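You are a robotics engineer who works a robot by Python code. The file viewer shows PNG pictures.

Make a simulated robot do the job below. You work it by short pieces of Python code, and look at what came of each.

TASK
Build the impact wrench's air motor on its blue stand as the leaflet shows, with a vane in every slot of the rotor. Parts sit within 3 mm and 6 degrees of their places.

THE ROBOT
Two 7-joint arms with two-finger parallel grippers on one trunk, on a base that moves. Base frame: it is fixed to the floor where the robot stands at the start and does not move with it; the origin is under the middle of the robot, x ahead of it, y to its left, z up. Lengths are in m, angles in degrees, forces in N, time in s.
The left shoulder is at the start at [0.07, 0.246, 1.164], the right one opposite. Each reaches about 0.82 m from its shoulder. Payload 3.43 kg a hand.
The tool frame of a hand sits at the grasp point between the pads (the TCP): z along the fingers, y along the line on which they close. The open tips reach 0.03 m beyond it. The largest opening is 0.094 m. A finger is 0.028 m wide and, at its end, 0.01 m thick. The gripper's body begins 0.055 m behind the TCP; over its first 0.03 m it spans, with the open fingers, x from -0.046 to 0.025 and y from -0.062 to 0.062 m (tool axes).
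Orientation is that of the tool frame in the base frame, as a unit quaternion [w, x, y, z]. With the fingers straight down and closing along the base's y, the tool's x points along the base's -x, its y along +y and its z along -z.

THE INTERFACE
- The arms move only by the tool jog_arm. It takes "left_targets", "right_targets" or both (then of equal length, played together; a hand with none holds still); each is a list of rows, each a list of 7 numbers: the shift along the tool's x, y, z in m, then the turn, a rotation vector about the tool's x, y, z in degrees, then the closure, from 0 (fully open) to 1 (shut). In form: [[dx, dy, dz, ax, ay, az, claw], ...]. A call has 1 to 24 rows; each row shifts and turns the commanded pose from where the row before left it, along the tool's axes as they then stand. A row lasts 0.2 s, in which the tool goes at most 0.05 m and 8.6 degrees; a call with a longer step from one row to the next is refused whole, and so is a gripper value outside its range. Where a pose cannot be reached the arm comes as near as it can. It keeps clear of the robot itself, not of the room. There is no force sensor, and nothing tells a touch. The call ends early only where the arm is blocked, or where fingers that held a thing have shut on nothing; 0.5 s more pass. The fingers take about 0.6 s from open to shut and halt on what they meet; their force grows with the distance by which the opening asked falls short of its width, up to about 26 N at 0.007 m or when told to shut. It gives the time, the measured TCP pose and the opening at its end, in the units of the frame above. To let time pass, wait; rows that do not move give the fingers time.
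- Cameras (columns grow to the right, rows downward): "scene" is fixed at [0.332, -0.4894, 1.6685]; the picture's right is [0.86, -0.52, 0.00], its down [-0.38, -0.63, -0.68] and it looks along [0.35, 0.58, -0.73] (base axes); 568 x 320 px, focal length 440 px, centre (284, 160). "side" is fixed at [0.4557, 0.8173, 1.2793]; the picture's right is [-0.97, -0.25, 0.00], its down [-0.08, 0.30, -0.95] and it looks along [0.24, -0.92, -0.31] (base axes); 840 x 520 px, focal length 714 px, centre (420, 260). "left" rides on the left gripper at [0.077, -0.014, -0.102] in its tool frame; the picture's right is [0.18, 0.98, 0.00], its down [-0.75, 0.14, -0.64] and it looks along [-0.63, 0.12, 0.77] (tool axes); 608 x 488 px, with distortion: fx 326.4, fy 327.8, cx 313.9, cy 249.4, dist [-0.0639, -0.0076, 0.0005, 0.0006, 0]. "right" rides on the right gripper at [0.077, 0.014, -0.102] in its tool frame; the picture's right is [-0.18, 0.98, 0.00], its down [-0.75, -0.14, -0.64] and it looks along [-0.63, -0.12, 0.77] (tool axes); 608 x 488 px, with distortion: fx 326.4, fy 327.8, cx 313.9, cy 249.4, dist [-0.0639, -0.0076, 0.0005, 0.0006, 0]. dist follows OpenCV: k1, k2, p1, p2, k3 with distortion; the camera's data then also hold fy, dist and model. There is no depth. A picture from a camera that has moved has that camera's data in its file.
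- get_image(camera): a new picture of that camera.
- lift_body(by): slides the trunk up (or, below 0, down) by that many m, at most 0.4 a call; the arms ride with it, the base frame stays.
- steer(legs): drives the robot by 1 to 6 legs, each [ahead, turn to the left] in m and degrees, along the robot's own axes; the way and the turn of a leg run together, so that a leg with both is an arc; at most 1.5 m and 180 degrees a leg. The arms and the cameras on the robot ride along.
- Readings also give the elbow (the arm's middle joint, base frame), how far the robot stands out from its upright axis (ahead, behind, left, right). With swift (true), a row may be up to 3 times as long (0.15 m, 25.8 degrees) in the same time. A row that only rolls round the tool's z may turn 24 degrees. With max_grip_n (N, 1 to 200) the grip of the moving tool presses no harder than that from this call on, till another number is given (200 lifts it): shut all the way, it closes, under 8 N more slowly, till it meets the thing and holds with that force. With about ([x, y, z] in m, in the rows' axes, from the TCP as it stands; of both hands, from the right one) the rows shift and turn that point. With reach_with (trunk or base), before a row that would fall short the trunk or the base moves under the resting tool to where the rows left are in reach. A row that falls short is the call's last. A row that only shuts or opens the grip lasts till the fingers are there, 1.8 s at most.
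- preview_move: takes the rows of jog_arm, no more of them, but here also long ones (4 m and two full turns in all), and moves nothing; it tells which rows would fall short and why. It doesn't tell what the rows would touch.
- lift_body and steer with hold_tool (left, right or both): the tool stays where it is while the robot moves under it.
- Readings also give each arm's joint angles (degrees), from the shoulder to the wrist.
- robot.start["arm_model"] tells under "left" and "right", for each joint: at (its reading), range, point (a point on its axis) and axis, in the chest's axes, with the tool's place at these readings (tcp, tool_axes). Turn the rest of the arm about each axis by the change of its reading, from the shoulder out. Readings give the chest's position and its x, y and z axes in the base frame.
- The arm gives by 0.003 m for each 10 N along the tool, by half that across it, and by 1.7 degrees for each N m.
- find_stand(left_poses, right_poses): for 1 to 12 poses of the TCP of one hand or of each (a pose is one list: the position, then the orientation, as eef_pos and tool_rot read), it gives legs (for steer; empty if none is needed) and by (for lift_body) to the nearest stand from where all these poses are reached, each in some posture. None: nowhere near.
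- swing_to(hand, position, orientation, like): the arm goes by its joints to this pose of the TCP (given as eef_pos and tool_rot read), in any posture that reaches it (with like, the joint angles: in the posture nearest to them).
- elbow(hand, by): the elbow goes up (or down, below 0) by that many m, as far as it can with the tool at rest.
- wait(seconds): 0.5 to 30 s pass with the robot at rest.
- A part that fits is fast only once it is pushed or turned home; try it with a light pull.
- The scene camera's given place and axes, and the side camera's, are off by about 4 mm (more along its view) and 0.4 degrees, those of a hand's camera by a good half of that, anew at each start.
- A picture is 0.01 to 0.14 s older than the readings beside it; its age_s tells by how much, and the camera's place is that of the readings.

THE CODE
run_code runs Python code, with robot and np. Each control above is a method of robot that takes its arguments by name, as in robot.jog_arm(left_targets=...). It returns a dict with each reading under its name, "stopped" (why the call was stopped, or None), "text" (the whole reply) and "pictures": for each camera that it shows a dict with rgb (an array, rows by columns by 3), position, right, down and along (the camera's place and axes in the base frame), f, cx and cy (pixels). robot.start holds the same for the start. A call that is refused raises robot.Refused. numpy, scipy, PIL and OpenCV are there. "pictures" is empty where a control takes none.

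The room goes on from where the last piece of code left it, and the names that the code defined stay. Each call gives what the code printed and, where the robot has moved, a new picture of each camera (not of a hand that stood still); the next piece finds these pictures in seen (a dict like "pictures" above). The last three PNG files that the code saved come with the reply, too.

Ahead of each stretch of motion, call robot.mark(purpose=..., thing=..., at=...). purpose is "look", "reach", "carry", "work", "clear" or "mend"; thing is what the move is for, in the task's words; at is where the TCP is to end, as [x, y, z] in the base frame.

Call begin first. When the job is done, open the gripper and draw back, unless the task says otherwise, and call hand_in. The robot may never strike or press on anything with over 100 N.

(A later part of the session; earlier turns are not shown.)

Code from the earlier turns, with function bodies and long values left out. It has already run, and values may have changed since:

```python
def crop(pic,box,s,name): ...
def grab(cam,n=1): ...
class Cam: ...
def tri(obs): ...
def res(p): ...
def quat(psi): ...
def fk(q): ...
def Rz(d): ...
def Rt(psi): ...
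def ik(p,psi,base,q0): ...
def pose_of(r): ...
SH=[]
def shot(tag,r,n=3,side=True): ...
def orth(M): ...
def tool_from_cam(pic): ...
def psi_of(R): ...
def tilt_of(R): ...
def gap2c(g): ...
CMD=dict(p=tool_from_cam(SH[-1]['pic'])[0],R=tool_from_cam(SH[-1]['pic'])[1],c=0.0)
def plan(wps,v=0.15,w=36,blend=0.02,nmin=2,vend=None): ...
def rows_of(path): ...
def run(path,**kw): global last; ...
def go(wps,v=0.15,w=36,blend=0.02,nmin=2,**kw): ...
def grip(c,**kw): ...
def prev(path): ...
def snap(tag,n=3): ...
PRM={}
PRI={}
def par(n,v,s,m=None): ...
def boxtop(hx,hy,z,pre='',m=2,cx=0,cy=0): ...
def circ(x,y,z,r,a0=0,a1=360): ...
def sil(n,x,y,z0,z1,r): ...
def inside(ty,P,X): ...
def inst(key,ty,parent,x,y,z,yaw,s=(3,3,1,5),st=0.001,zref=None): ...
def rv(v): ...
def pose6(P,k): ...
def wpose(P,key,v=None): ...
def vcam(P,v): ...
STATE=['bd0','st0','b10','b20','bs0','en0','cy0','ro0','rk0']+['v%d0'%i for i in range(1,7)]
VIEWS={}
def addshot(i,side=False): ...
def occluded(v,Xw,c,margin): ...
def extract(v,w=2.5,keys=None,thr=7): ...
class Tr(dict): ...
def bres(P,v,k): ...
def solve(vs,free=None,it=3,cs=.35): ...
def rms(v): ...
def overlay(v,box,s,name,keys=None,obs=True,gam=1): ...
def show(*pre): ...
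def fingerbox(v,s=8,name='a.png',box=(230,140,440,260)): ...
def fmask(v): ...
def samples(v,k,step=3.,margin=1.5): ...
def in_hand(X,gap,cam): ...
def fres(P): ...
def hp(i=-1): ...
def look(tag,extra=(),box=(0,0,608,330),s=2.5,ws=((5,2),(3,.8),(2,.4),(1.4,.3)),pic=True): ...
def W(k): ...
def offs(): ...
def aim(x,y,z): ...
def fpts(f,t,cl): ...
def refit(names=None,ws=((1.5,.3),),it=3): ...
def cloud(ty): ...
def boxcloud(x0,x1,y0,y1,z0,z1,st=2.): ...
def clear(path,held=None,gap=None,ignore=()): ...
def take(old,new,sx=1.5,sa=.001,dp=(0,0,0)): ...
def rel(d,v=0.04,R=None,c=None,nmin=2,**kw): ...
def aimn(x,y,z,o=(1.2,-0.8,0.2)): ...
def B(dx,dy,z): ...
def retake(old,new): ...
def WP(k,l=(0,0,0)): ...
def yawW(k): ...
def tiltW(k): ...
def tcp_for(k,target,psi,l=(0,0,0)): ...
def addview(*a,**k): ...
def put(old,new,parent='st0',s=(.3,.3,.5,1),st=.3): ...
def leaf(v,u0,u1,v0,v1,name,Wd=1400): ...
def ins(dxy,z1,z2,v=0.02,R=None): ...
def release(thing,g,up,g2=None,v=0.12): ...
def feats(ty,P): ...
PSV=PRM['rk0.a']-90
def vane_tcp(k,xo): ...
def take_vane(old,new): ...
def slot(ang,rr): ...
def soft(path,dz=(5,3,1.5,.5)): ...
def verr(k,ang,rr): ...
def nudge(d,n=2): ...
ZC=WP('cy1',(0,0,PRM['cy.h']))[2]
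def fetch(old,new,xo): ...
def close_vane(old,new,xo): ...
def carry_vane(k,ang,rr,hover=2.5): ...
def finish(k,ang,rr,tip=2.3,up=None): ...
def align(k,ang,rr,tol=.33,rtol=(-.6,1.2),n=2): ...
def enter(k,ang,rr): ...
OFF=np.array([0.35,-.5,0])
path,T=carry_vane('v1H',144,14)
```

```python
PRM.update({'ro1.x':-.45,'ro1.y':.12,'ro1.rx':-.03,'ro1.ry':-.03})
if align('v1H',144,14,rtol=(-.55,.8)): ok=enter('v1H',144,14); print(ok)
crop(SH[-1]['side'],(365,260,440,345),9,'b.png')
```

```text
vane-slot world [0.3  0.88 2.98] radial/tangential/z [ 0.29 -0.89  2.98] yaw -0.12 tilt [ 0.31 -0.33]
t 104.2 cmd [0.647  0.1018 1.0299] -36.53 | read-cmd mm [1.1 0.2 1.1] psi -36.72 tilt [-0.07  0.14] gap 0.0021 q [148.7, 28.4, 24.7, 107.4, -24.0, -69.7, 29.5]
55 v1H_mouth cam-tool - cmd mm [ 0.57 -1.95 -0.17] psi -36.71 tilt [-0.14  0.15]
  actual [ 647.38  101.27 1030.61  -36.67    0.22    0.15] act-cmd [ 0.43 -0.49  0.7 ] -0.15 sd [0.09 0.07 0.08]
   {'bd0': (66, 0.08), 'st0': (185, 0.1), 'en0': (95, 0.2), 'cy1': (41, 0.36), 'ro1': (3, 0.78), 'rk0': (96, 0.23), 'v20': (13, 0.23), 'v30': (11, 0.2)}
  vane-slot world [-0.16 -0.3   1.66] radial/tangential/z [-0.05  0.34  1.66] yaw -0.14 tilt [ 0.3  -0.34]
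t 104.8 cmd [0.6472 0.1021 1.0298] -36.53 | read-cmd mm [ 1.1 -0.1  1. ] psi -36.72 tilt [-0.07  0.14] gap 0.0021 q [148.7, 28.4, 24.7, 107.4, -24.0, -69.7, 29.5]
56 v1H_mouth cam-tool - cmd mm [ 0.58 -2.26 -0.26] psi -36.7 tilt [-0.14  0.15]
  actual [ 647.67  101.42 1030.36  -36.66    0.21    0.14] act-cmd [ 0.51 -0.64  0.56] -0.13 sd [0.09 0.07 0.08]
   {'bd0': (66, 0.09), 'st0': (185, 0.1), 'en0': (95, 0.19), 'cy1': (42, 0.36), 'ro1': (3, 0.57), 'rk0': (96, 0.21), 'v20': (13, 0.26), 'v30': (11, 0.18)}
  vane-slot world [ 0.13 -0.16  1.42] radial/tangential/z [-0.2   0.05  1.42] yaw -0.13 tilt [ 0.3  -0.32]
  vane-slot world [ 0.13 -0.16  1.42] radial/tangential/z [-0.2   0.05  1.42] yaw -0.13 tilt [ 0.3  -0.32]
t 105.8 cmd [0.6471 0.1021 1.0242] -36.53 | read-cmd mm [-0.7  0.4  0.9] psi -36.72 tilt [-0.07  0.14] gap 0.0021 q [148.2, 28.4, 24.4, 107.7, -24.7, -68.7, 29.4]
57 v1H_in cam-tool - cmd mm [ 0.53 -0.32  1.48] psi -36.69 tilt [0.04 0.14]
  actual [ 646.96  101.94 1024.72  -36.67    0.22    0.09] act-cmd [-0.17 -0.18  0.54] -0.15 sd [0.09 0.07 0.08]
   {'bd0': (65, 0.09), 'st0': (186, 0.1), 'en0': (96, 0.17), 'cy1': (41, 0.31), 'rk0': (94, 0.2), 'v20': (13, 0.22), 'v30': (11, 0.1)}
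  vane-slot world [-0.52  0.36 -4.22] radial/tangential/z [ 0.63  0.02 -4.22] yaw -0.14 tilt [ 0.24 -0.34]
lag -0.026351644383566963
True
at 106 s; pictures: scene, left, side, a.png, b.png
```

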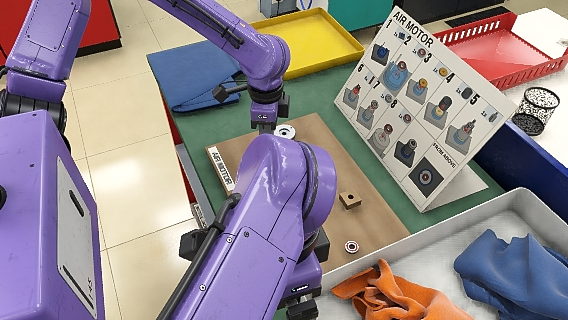

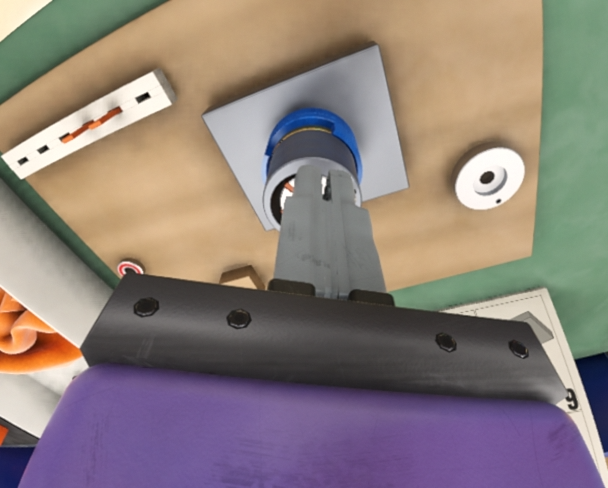

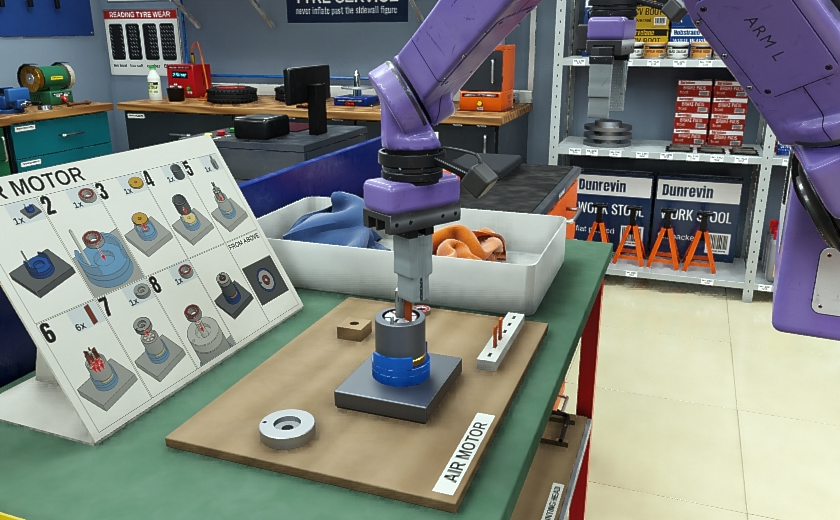

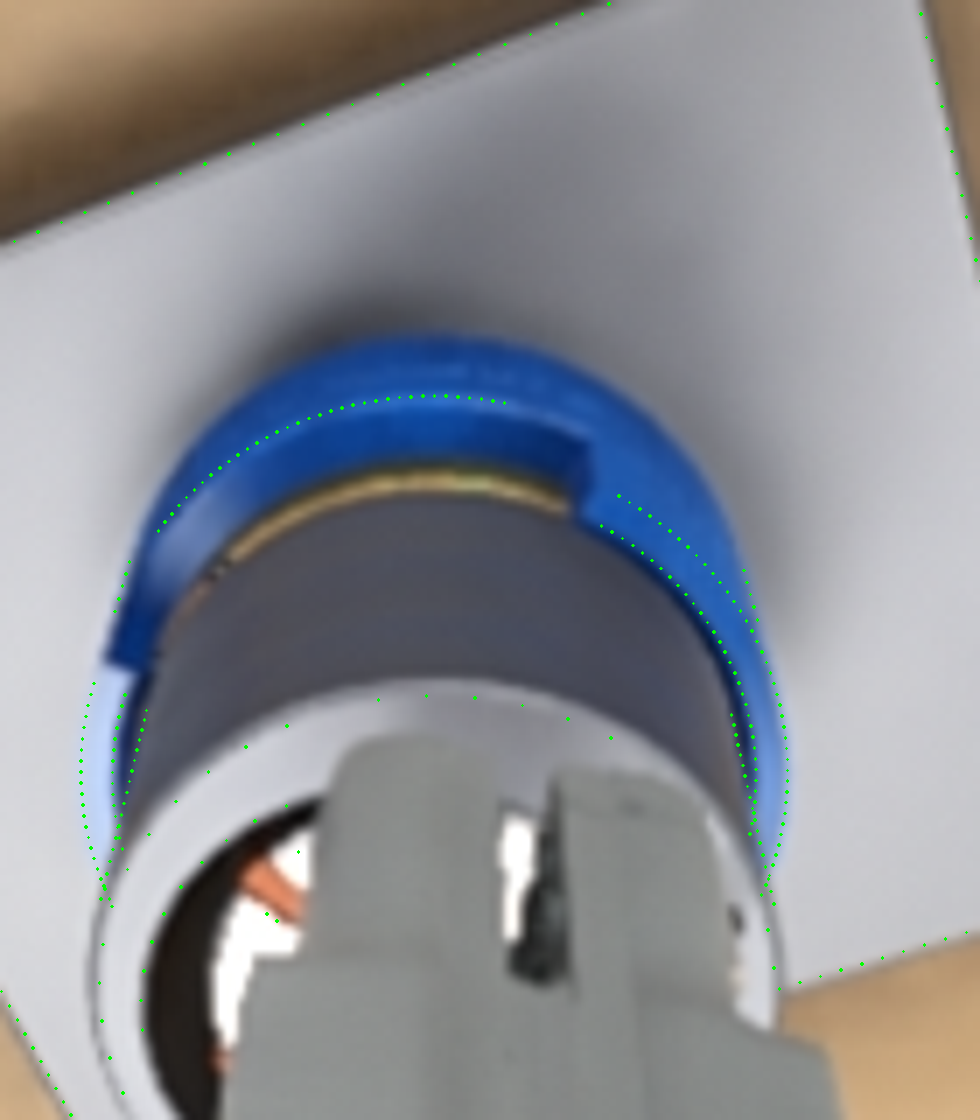

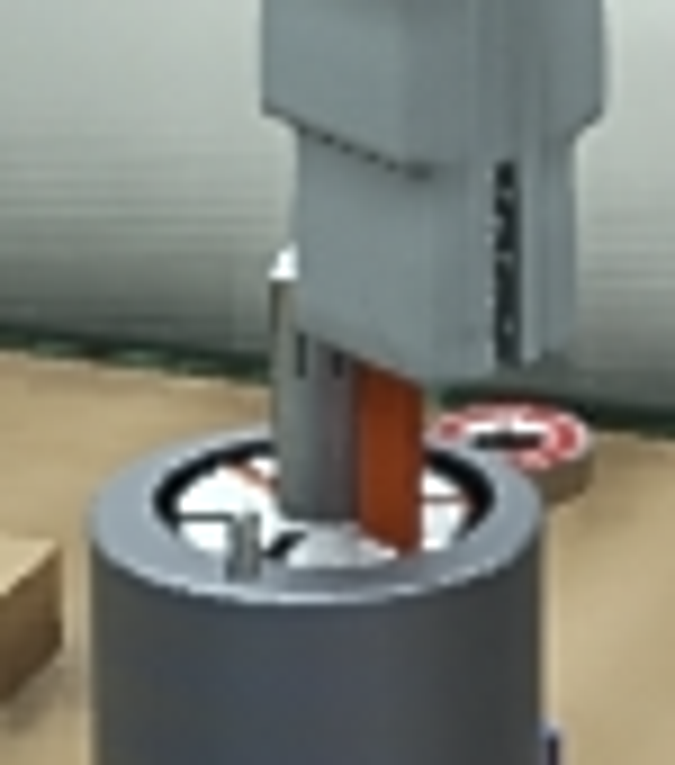

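```python
def finish(k,ang,rr,tip=2.3,g=12.3):
    e,l=verr(k,ang,rr); c=(-e+.5*(offs()-OFF))
    ins((c[0],c[1]),8,hp()[2]-offs()[2]+OFF[2]-(ZC+31.2+tip),v=0.04)
    v=look(k+'_down',pic=False); e,l=verr(k,ang,rr)
    assert abs(offs()[2])<1.5
    STATE.remove(k); release('vane',g,42.3-tip)
    for n,s_ in zip(['x','y','z','a'],[.15,.15,.1,1.]): PRI['ro1.'+n]=(PRM['ro1.'+n],s_)
    v=look(k+'_clear',extra=['ro1'],box=(240,80,400,260),s=6.5)
    crop(SH[-1]['side'],(365,260,440,345),9,'b.png')
finish('v1H',144,13.9,tip=4)
OFFR=np.array([0.7,0,0.2])
path,T=fetch('v20','v2H',9); prev(path)
```

```text
vane-slot world [-0.6   0.42 -4.22] radial/tangential/z [ 0.73  0.02 -4.22] yaw -0.14 tilt [ 0.24 -0.34]
t 107.3 cmd [0.6475 0.1019 1.    ] -36.53 | read-cmd mm [ 0.6 -0.8  0. ] psi -36.72 tilt [-0.07  0.14] gap 0.0021 q [145.5, 27.6, 23.6, 108.1, -27.4, -64.6, 28.8]
58 v1H_down cam-tool - cmd mm [-0.55  0.14 -0.96] psi -36.69 tilt [-0.16  0.19]
  actual [ 647.4   101.32 1000.19  -36.67    0.19    0.16] act-cmd [-0.06 -0.53  0.24] -0.14 sd [0.07 0.06 0.08]
   {'bd0': (60, 0.11), 'st0': (202, 0.1), 'en0': (92, 0.13), 'cy1': (33, 0.25), 'rk0': (86, 0.19), 'v20': (14, 0.19), 'v30': (11, 0.24)}
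  vane-slot world [ -0.24  -0.22 -28.76] radial/tangential/z [  0.06   0.32 -28.76] yaw -0.14 tilt [ 0.32 -0.31]
t 108.9 cmd [0.6475 0.1019 1.0383] -36.53 | read-cmd mm [ 0.1 -0.1 -0.4] psi -36.72 tilt [-0.07  0.14] gap 0.0121 q [149.9, 27.8, 24.2, 107.0, -22.2, -70.6, 28.7]
59 v1H_clear cam-tool - cmd mm [1.   0.41 0.76] psi -36.62 tilt [-0.09  0.12]
  actual [ 648.16  101.59 1039.13  -36.66    0.21    0.14] act-cmd [ 0.69 -0.26  0.87] -0.13 sd [0.09 0.07 0.08]
   {'bd0': (66, 0.15), 'st0': (170, 0.09), 'b20': (7, 0.1), 'en0': (96, 0.2), 'cy1': (44, 0.29), 'ro1': (23, 0.18), 'rk0': (96, 0.12), 'v20': (13, 0.24), 'v30': (11, 0.16)}
ro1 {'x': ((-0.48), 0.11), 'y': ((0.12), 0.09), 'z': ((50.44), 0.1), 'a': ((29.65), 0.4), 'rx': ((0.03), 0.09), 'ry': ((-0.03), 0.09)}
clearance 14 13f-ro1 12.6f-ro1 12.5f-ro1 22.5f-ro1 - - - - - 11.8f-v20 7.6f-v20 7.4f-v20 7.4f-v20 7.4f-v20
14 every row is in reach
at 109 s; pictures: scene, left, side, a.png, b.png
```

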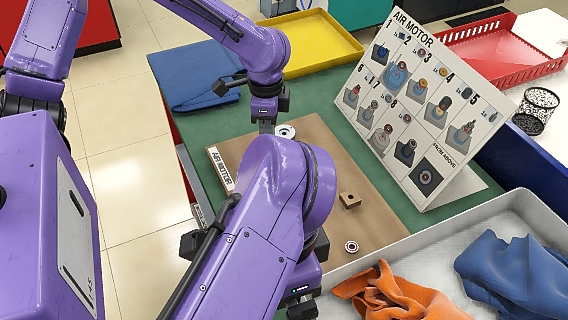

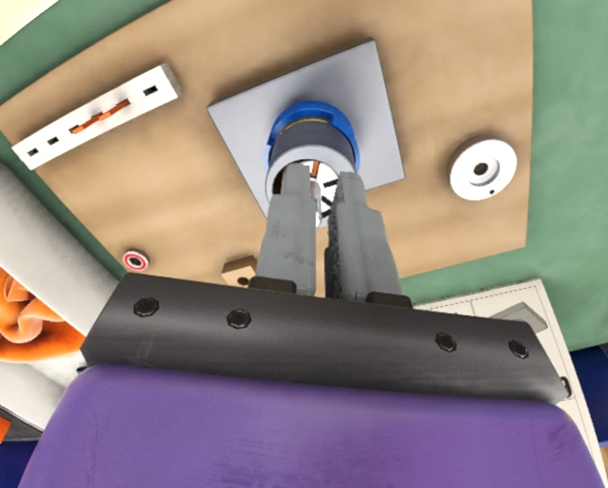

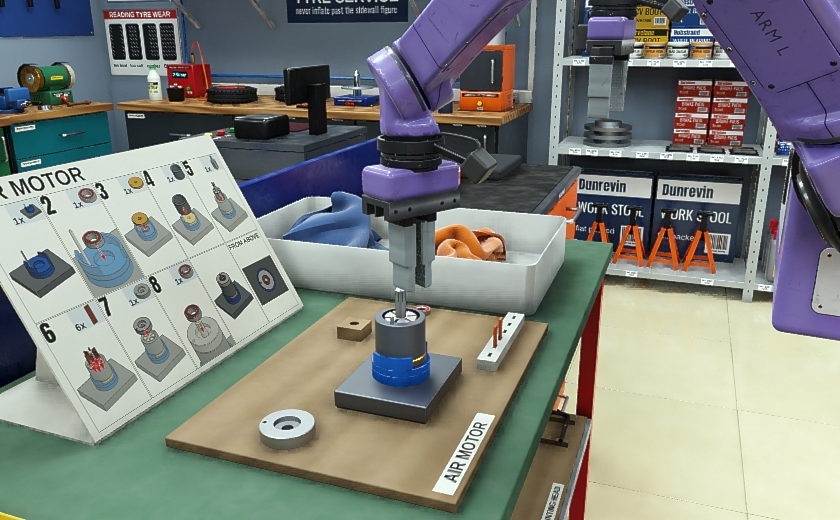

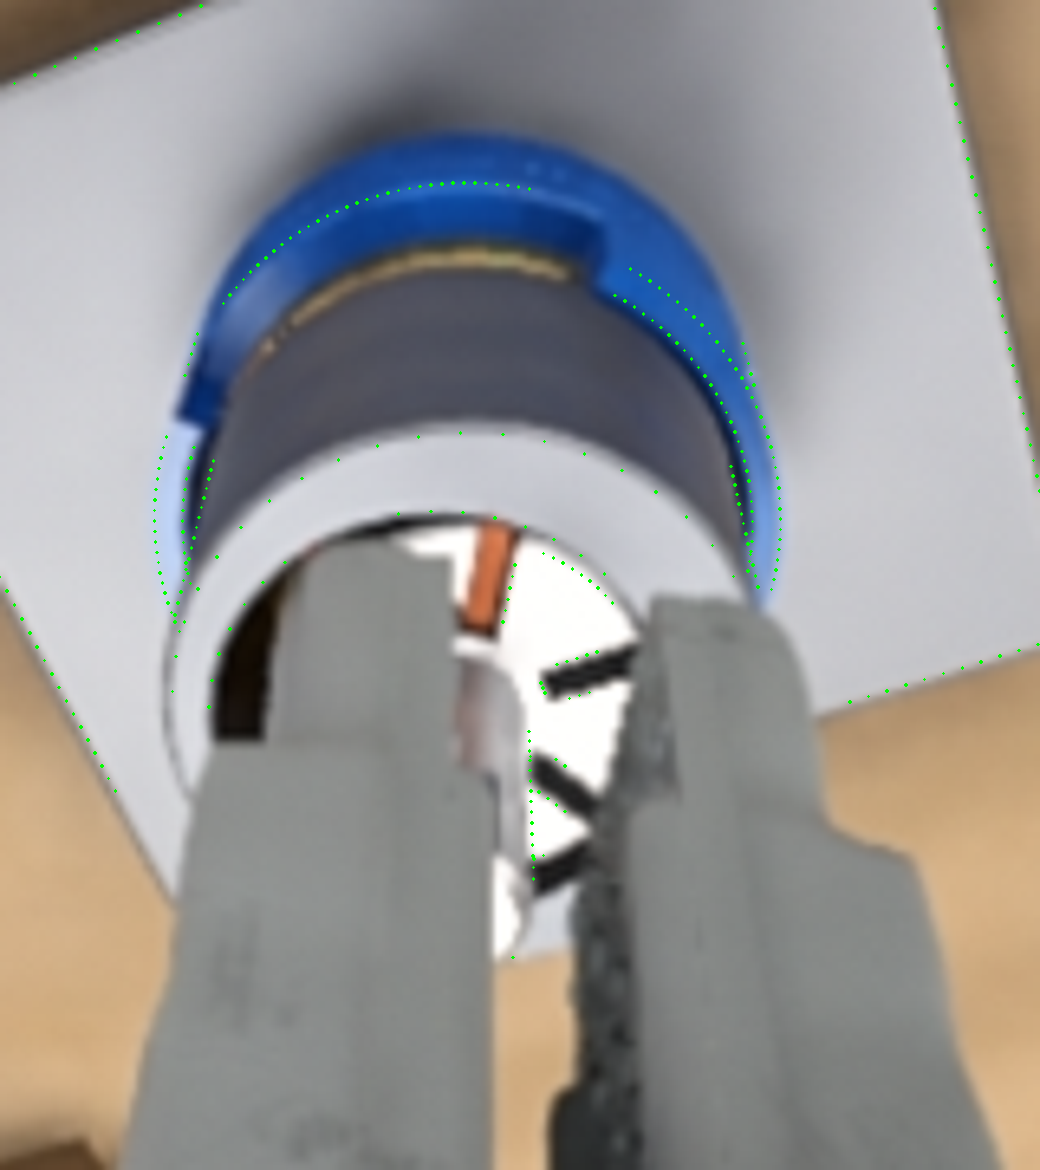

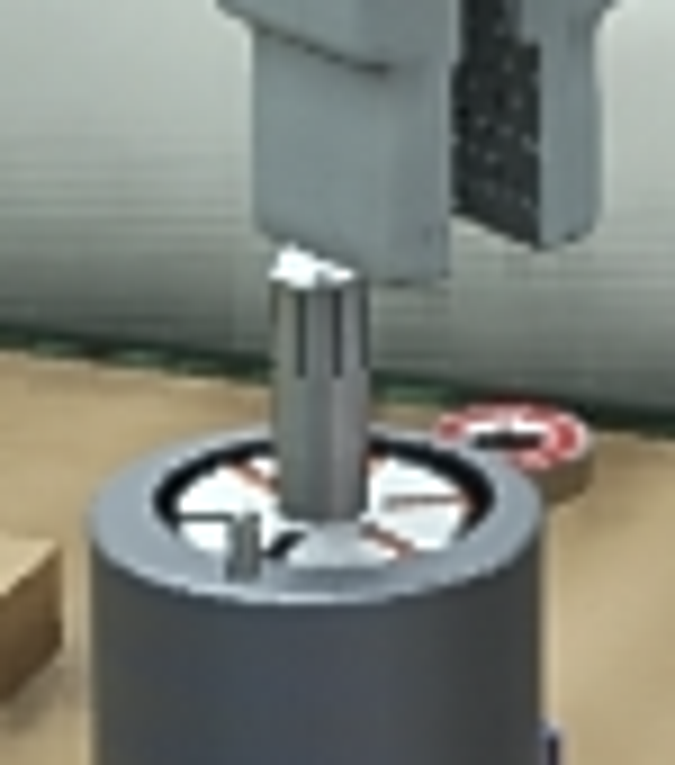

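```python
r=run(path)
close_vane('v20','v2H',9)
overlay(VIEWS['L%d'%(len(SH)-2)],(240,90,400,270),6,'a.png',obs=False)
PRM.update({'ro1.x':-.45,'ro1.y':.12,'ro1.rx':-.03,'ro1.ry':-.03,'ro1.a':29.8})
OFF=np.array([0.3,-.45,.2])
path,T=carry_vane('v2H',84,13.55); clear(path,'v2H',gap=3); prev(path)
print([np.round(p*1000).tolist() for p,_,_ in path])
```

```text
t 112.3 cmd [ 0.5736 -0.0194  0.9347] -96.24 | read-cmd mm [ 0.1  0.9 -0.1] psi -96.32 tilt [0. 0.] gap 0.0181 q [128.6, 19.2, 42.4, 111.5, -44.0, -60.1, -2.4]
60 v20_at cam-tool - cmd mm [-0.47  0.33 -0.19] psi -96.2 tilt [-0.14  0.01]
  actual [573.62 -18.74 934.64 -96.22   0.01   0.1 ] act-cmd [-0.02  0.68 -0.03] 0.02 sd [0.04 0.07 0.1 ]
   {'bd0': (6, 0.06), 'st0': (74, 0.07), 'rk0': (42, 0.15), 'v20': (17, 0.12), 'v30': (11, 0.13)}
err in hand axes [0.5979 0.7852 0.2279]
t 113.4 cmd [ 0.5742 -0.0198  0.9347] -96.24 | read-cmd mm [ 0.8  0.2 -1. ] psi -96.32 tilt [0. 0.] gap 0.0021 q [128.4, 19.1, 42.5, 111.1, -43.9, -60.2, -2.5]
61 v20_grip cam-tool - cmd mm [ 0.   -1.43  0.26] psi -96.28 tilt [-0.18 -0.03]
  actual [574.81 -19.67 934.45 -96.23   0.     0.1 ] act-cmd [ 0.64  0.15 -0.22] 0.01 sd [0.07 0.07 0.1 ]
   {'bd0': (6, 0.01), 'st0': (71, 0.08), 'rk0': (29, 0.21)}
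vane in hand [  8.7846  -0.39   -63.6852]
target [ 668.2338  110.4802 1030.7801] -96.49154355321579
clearance 14 0.4h-rk0 0.4h-rk0 19h-v30 - - - 19.1h-cy1 15.2h-ro1 5h-ro1 6.1h-ro1 4.4h-ro1 4.3h-ro1 3.6h-cy1 2.4h-cy1
14 every row is in reach
[[574.0, -20.0, 941.0], [574.0, -20.0, 961.0], [577.0, -16.0, 988.0], [589.0, 5.0, 1002.0], [603.0, 28.0, 1015.0], [616.0, 50.0, 1029.0], [630.0, 72.0, 1042.0], [644.0, 94.0, 1055.0], [663.0, 114.0, 1056.0], [668.0, 113.0, 1047.0], [668.0, 111.0, 1041.0], [668.0, 111.0, 1035.0], [668.0, 111.0, 1032.0], [668.0, 111.0, 1031.0]]
at 113 s; pictures: scene, left, side, c.png, a.png
```

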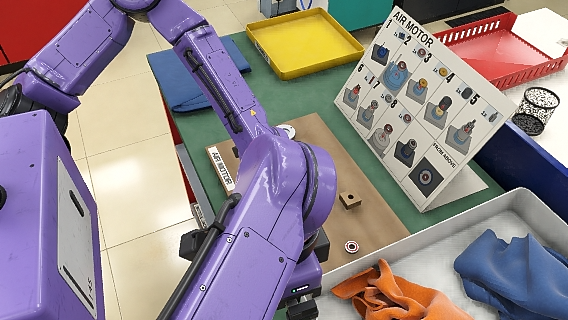

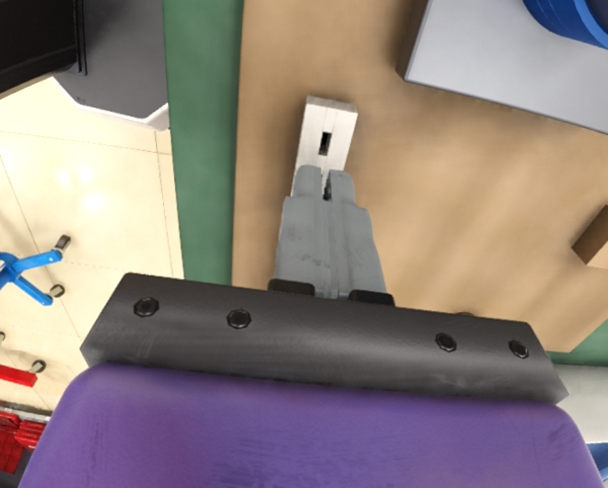

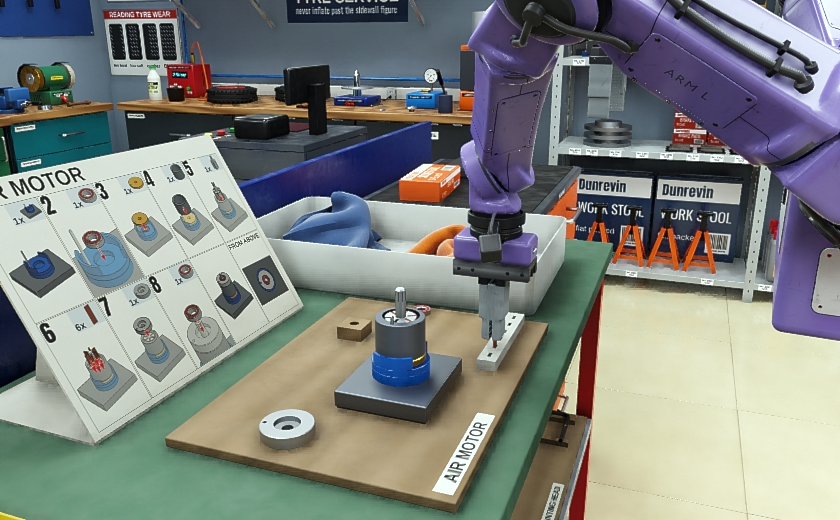

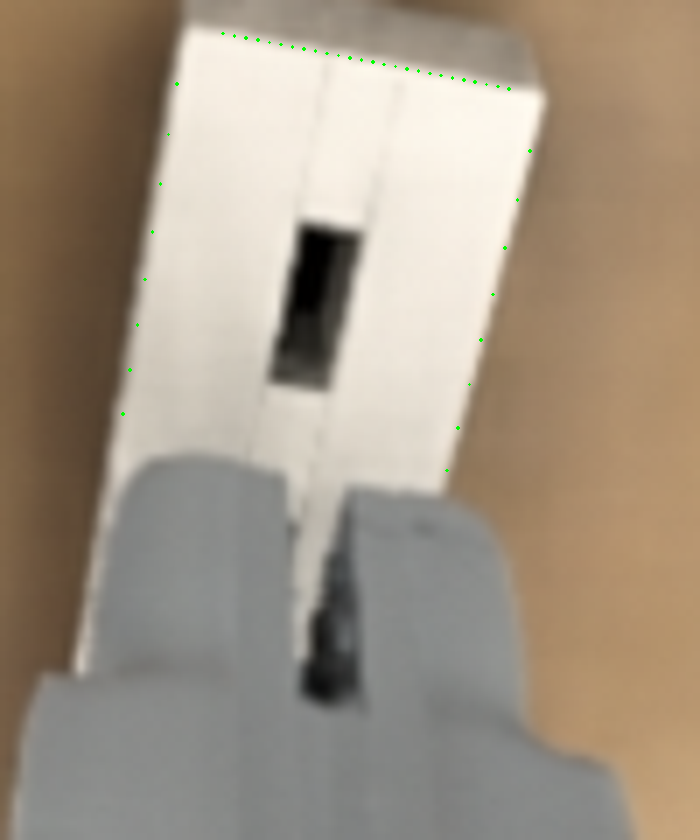

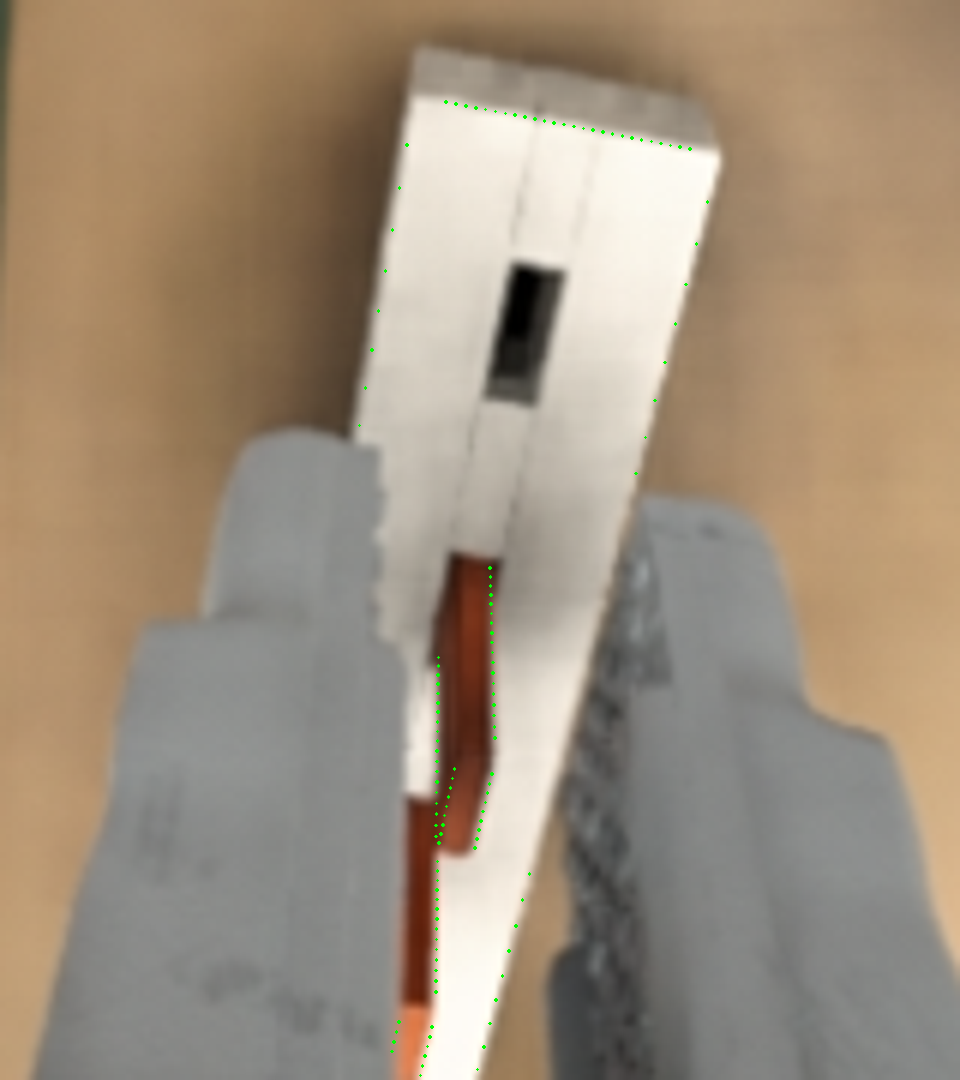

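```python
def carry_high(k,ang,rr,hover=2.5):
    P_,a=slot(ang,rr); ps=a-180; T=tcp_for(k,P_+[0,0,hover],ps); p0=CMD['p']*1000+OFF; out=Rz(a)@[1,0,0]
    u=(p0-T)*[1,1,0]; u/=np.linalg.norm(u)
    wps=[(aimn(p0[0],p0[1],p0[2]+52,OFF),None,None),(aimn(*(T+50*u+4*out+[0,0,42]),OFF),ps+(PSV-ps)*.25,None),(aimn(*(T+3*out+[0,0,42]),OFF),ps,None),(aimn(*(T+1.2*out+[0,0,20]),OFF),ps,None),(aimn(*(T+[0,0,10]),OFF),ps,None)]
    return soft(plan(wps,v=0.15,w=40,blend=.010),dz=(5.5,3.2,1.3)),T
path,T=carry_high('v2H',84,13.55); clear(path,'v2H',gap=3)
robot.mark(purpose='carry',thing='vane',at=[T[0]/1e3,T[1]/1e3,1.008])
r=run(path)
v=look('v2_over',box=(230,80,410,250),s=6); verr('v2H',84,13.55)
overlay(VIEWS['S%d'%(len(SH)-1)],(360,255,435,335),12,'b.png',keys=['v2H','ro1'])
```

```text
clearance 15 0.4h-rk0 0.5h-rk0 18.6h-v30 - - - - - 13.2h-ro1 8.1h-ro1 5.1h-ro1 4.4h-ro1 4.3h-ro1 3.6h-cy1 2.4h-cy1
t 117.0 cmd [0.6679 0.1109 1.0306] -96.49 | read-cmd mm [-0.2 -0.4 -1.6] psi -96.65 tilt [-0.15  0.17] gap 0.0024 q [138.3, 40.3, 38.0, 103.2, -33.8, -82.3, -21.0]
62 v2_over cam-tool - cmd mm [-0.03  0.1  -0.43] psi -96.71 tilt [-0.17  0.1 ]
  actual [ 667.51  110.71 1030.29  -96.65    0.09    0.13] act-cmd [-0.42 -0.22 -0.29] -0.16 sd [0.07 0.1  0.11]
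   {'bd0': (73, 0.11), 'st0': (189, 0.09), 'en0': (11, 0.34), 'cy1': (40, 0.24), 'ro1': (3, 0.19), 'rk0': (36, 0.19), 'v30': (2, 0.19)}
  vane-slot world [-0.89  0.33  2.  ] radial/tangential/z [0.23 0.92 2.  ] yaw -0.16 tilt [ 0.13 -0.1 ]
at 117 s; pictures: scene, left, side, a.png, b.png
```

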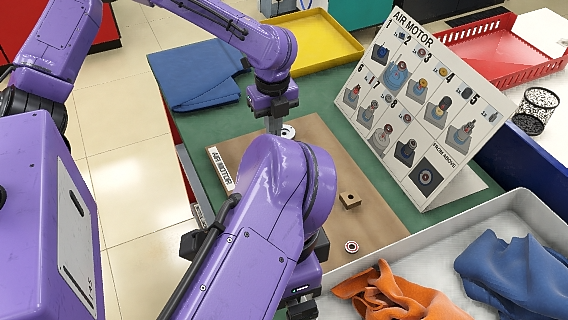

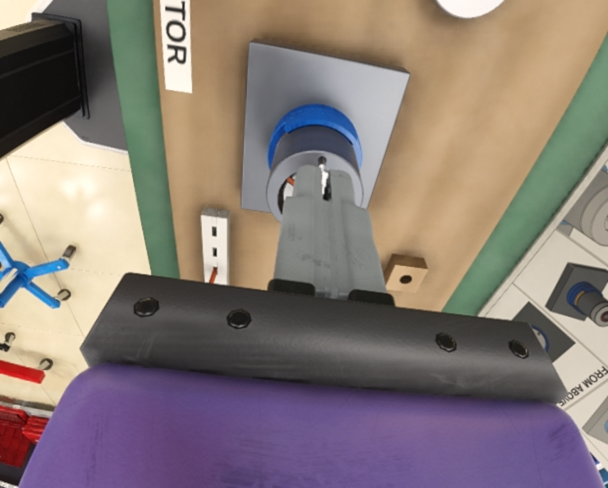

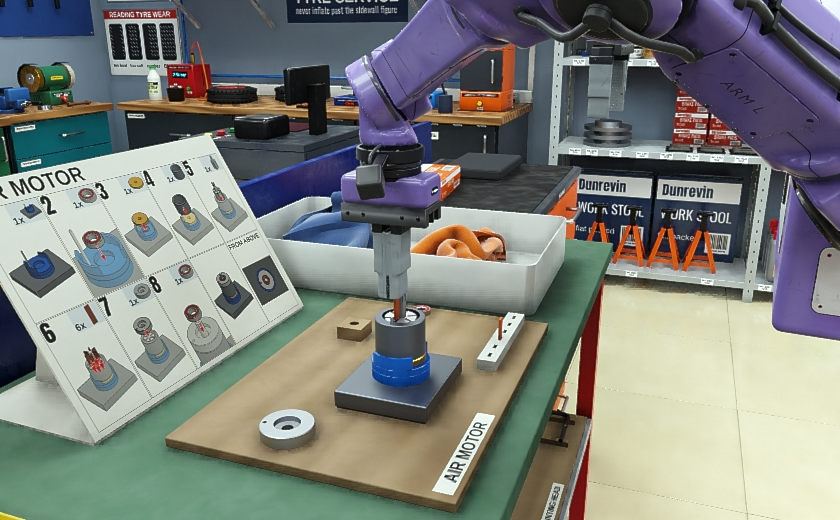

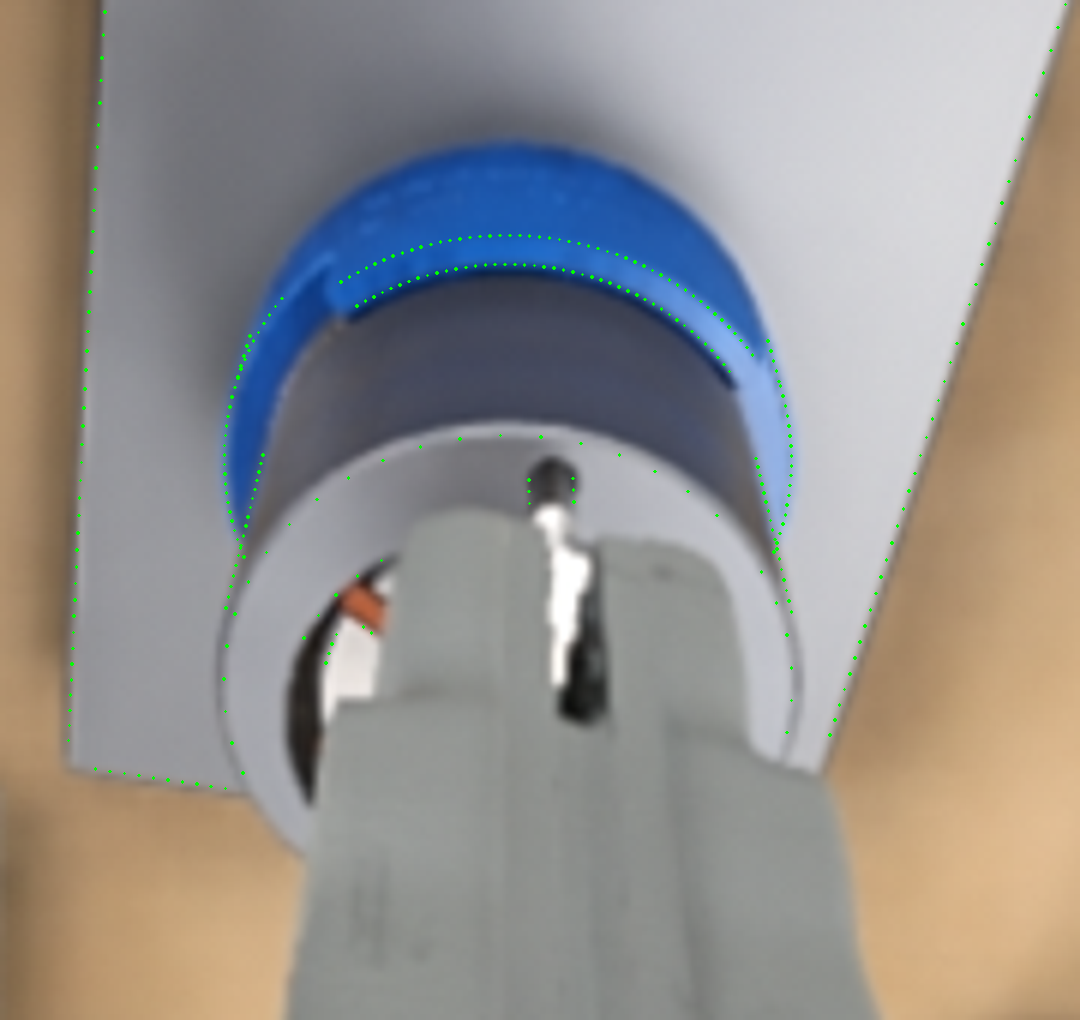

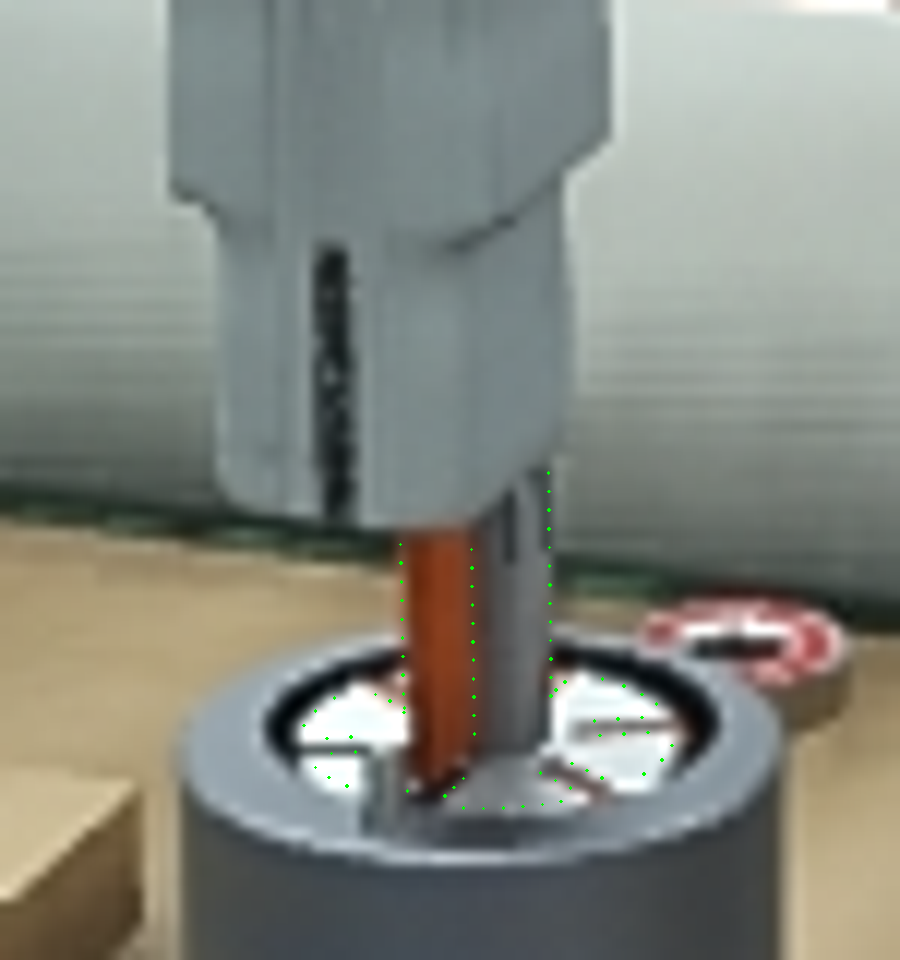

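```python
if align('v2H',84,13.55,rtol=(-.35,.35)): ok=enter('v2H',84,13.55); print(ok)
crop(SH[-1]['side'],(365,260,440,345),9,'b.png')
```

```text
vane-slot world [-0.89  0.33  2.  ] radial/tangential/z [0.23 0.92 2.  ] yaw -0.16 tilt [ 0.13 -0.1 ]
t 117.9 cmd [0.6685 0.1107 1.0295] -96.49 | read-cmd mm [-0.4 -0.4 -0.9] psi -96.81 tilt [-0.15  0.17] gap 0.0024 q [138.2, 40.2, 38.0, 103.1, -33.8, -82.2, -21.0]
63 v2H_mouth cam-tool - cmd mm [-0.28  0.1   0.32] psi -96.75 tilt [-0.15  0.09]
  actual [ 667.88  110.38 1029.9   -96.69    0.1     0.12] act-cmd [-0.58 -0.33  0.37] -0.2 sd [0.07 0.1  0.11]
   {'bd0': (73, 0.13), 'st0': (191, 0.09), 'en0': (11, 0.2), 'cy1': (40, 0.26), 'ro1': (3, 0.27), 'rk0': (36, 0.11), 'v30': (2, 0.05)}
  vane-slot world [-0.51  0.02  1.61] radial/tangential/z [-0.04  0.51  1.61] yaw -0.2 tilt [ 0.12 -0.11]
t 118.6 cmd [0.6685 0.1108 1.0292] -96.49 | read-cmd mm [ 1.  -0.7  0.6] psi -96.65 tilt [-0.15  0.17] gap 0.0024 q [138.0, 40.1, 38.1, 102.9, -33.7, -82.3, -21.1]
64 v2H_mouth cam-tool - cmd mm [-0.48  1.2   0.6 ] psi -96.77 tilt [-0.09  0.06]
  actual [ 668.6   110.22 1029.82  -96.66    0.08    0.13] act-cmd [ 0.06 -0.54  0.61] -0.16 sd [0.07 0.1  0.11]
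   {'bd0': (73, 0.11), 'st0': (191, 0.1), 'en0': (11, 0.24), 'cy1': (43, 0.22), 'ro1': (4, 0.33), 'rk0': (36, 0.15), 'v30': (2, 0.12)}
  vane-slot world [ 0.19 -0.18  1.53] radial/tangential/z [-0.15 -0.21  1.53] yaw -0.17 tilt [ 0.13 -0.09]
  vane-slot world [ 0.19 -0.18  1.53] radial/tangential/z [-0.15 -0.21  1.53] yaw -0.17 tilt [ 0.13 -0.09]
t 119.7 cmd [0.6684 0.1108 1.0235] -96.49 | read-cmd mm [-0.1 -0.  -1.5] psi -96.81 tilt [-0.15  0.17] gap 0.0024 q [137.5, 40.0, 37.8, 103.1, -34.6, -81.2, -21.3]
65 v2H_in cam-tool - cmd mm [ 0.03 -0.69 -0.11] psi -96.67 tilt [-0.21 -0.06]
  actual [ 668.39  110.39 1023.24  -96.67    0.06    0.14] act-cmd [ 0.04 -0.45 -0.23] -0.18 sd [0.08 0.1  0.11]
   {'bd0': (71, 0.08), 'st0': (189, 0.09), 'en0': (11, 0.19), 'cy1': (41, 0.24), 'rk0': (33, 0.09)}
  vane-slot world [-0.02 -0.03 -5.04] radial/tangential/z [-0.03  0.01 -5.04] yaw -0.18 tilt [ 0.13 -0.07]
lag -0.8474856696395818
True
at 120 s; pictures: scene, left, side, a.png, b.png
```

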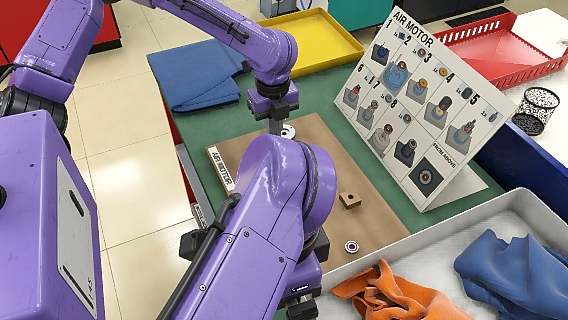

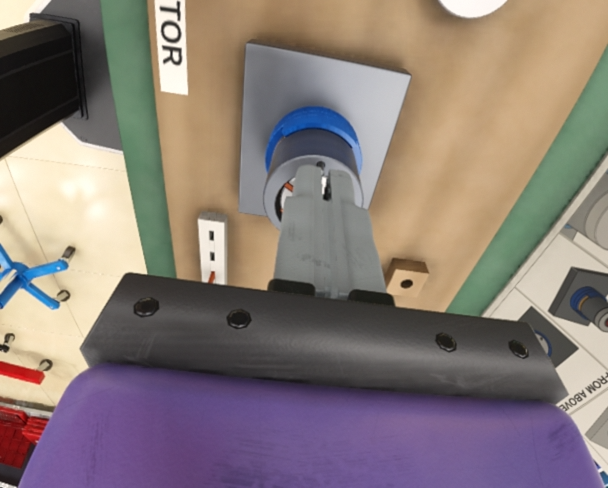

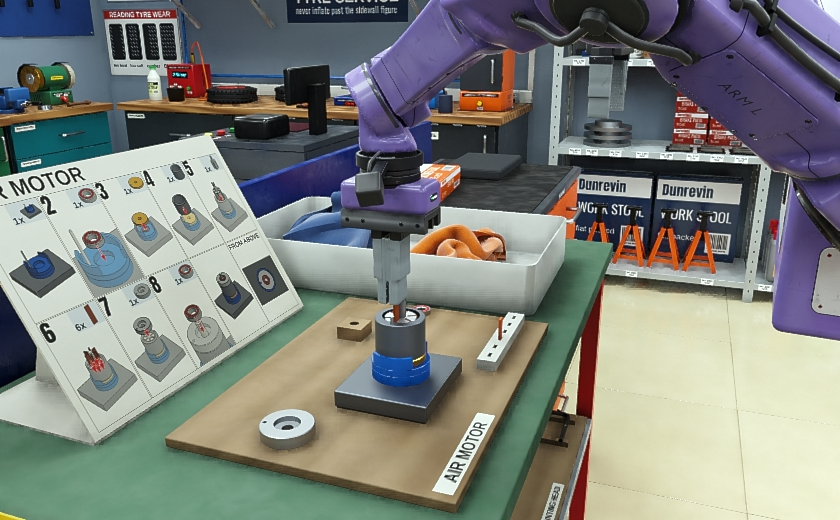

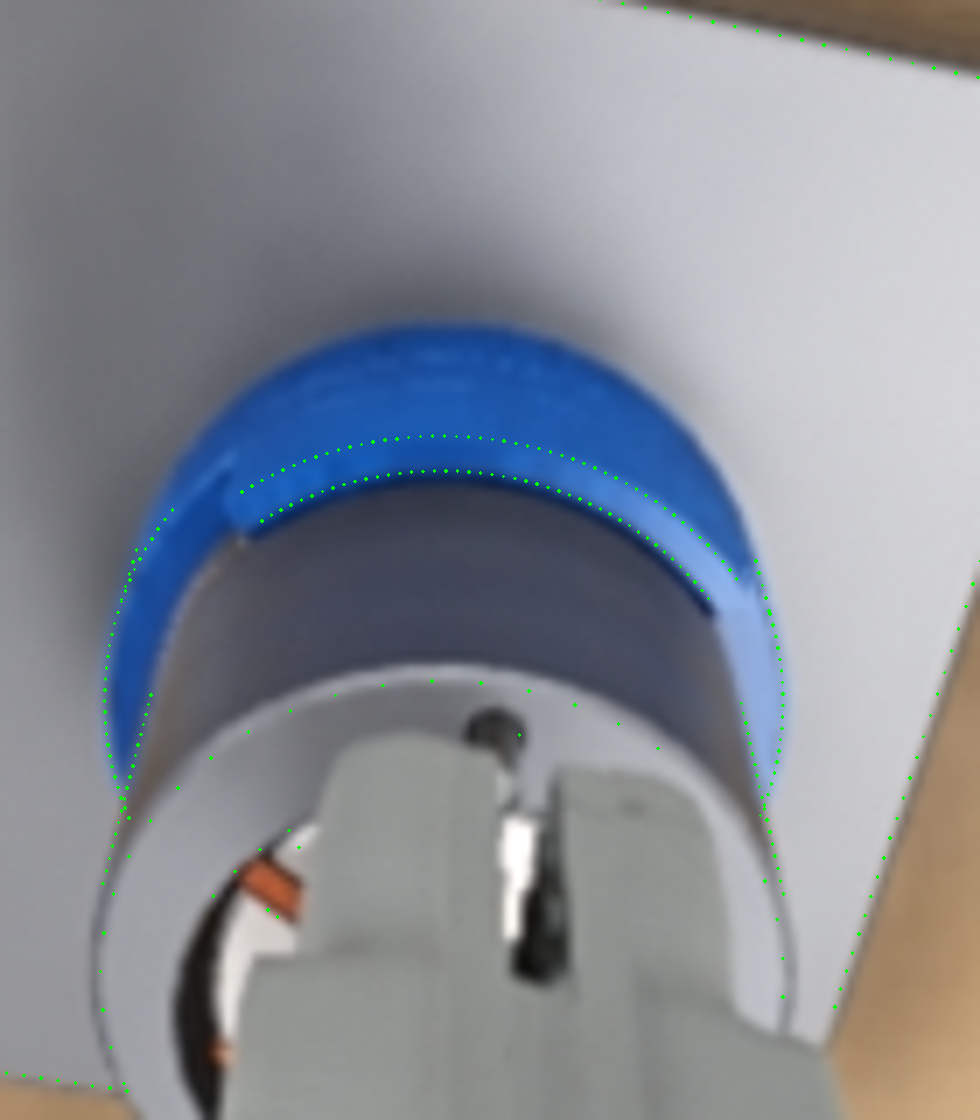

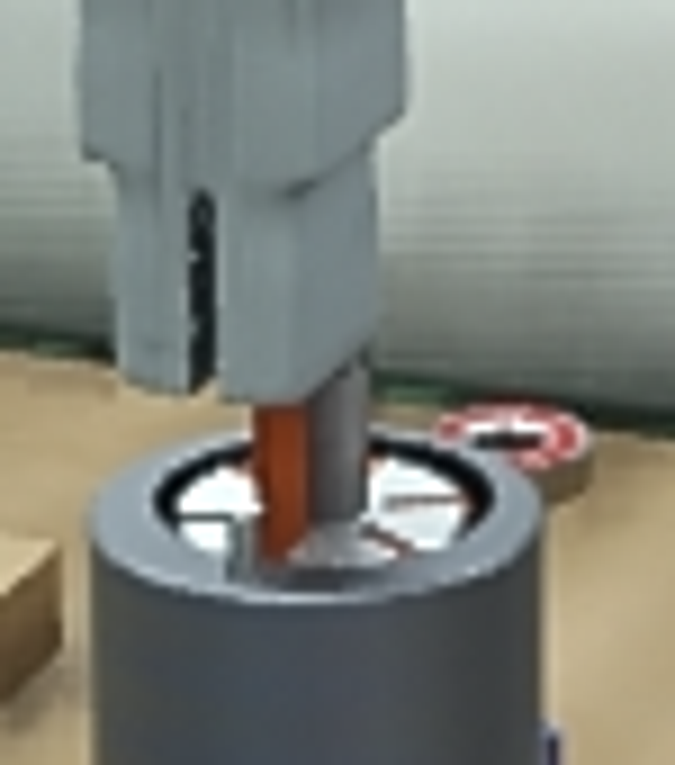

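```python
finish('v2H',84,13.55,tip=12,g=17)
OFFR=np.array([0.5,0.2,0.1])
path,T=fetch('v30','v3H',9); prev(path)
```

```text
vane-slot world [-0.02 -0.03 -5.04] radial/tangential/z [-0.03  0.01 -5.04] yaw -0.18 tilt [ 0.13 -0.07]
t 120.9 cmd [0.6682 0.1109 1.0078] -96.49 | read-cmd mm [-0.6 -1.4 -0.8] psi -96.65 tilt [-0.15  0.17] gap 0.0024 q [135.2, 40.6, 38.3, 103.6, -37.2, -79.7, -20.8]
66 v2H_down cam-tool - cmd mm [ 0.1  -0.99  0.45] psi -96.66 tilt [-0.19  0.06]
  actual [ 668.04  110.01 1008.22  -96.66    0.09    0.08] act-cmd [-0.2  -0.85  0.46] -0.16 sd [0.07 0.09 0.1 ]
   {'bd0': (70, 0.12), 'st0': (195, 0.12), 'en0': (11, 0.31), 'cy1': (32, 0.23), 'rk0': (27, 0.1)}
  vane-slot world [ -0.31  -0.37 -20.07] radial/tangential/z [ -0.4    0.27 -20.07] yaw -0.16 tilt [ 0.08 -0.1 ]
t 122.4 cmd [0.6682 0.1109 1.0381] -96.49 | read-cmd mm [ 0.4 -1.6  0.3] psi -96.65 tilt [-0.16  0.01] gap 0.0172 q [138.8, 40.3, 38.6, 102.8, -32.8, -83.7, -20.7]
67 v2H_clear cam-tool - cmd mm [ 0.55 -1.37  1.7 ] psi -96.6 tilt [-0.09 -0.04]
  actual [ 667.8   110.09 1038.8   -96.65    0.06    0.09] act-cmd [-0.44 -0.77  0.74] -0.16 sd [0.09 0.12 0.12]
   {'bd0': (74, 0.14), 'st0': (171, 0.07), 'en0': (10, 0.12), 'cy1': (32, 0.26), 'ro1': (38, 0.24), 'rk0': (37, 0.1), 'v30': (6, 0.04)}
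ro1 {'x': ((-0.46), 0.09), 'y': ((0.07), 0.1), 'z': ((50.47), 0.1), 'a': ((29.55), 0.31), 'rx': ((0.01), 0.09), 'ry': ((-0.05), 0.09)}
clearance 12 11.9f-ro1 9.5f-ro1 8.4f-ro1 - - - - 11.8f-v30 6.9f-v30 6.7f-v30 6.7f-v30 6.7f-v30
12 every row is in reach
at 122 s; pictures: scene, left, side, a.png, b.png
```

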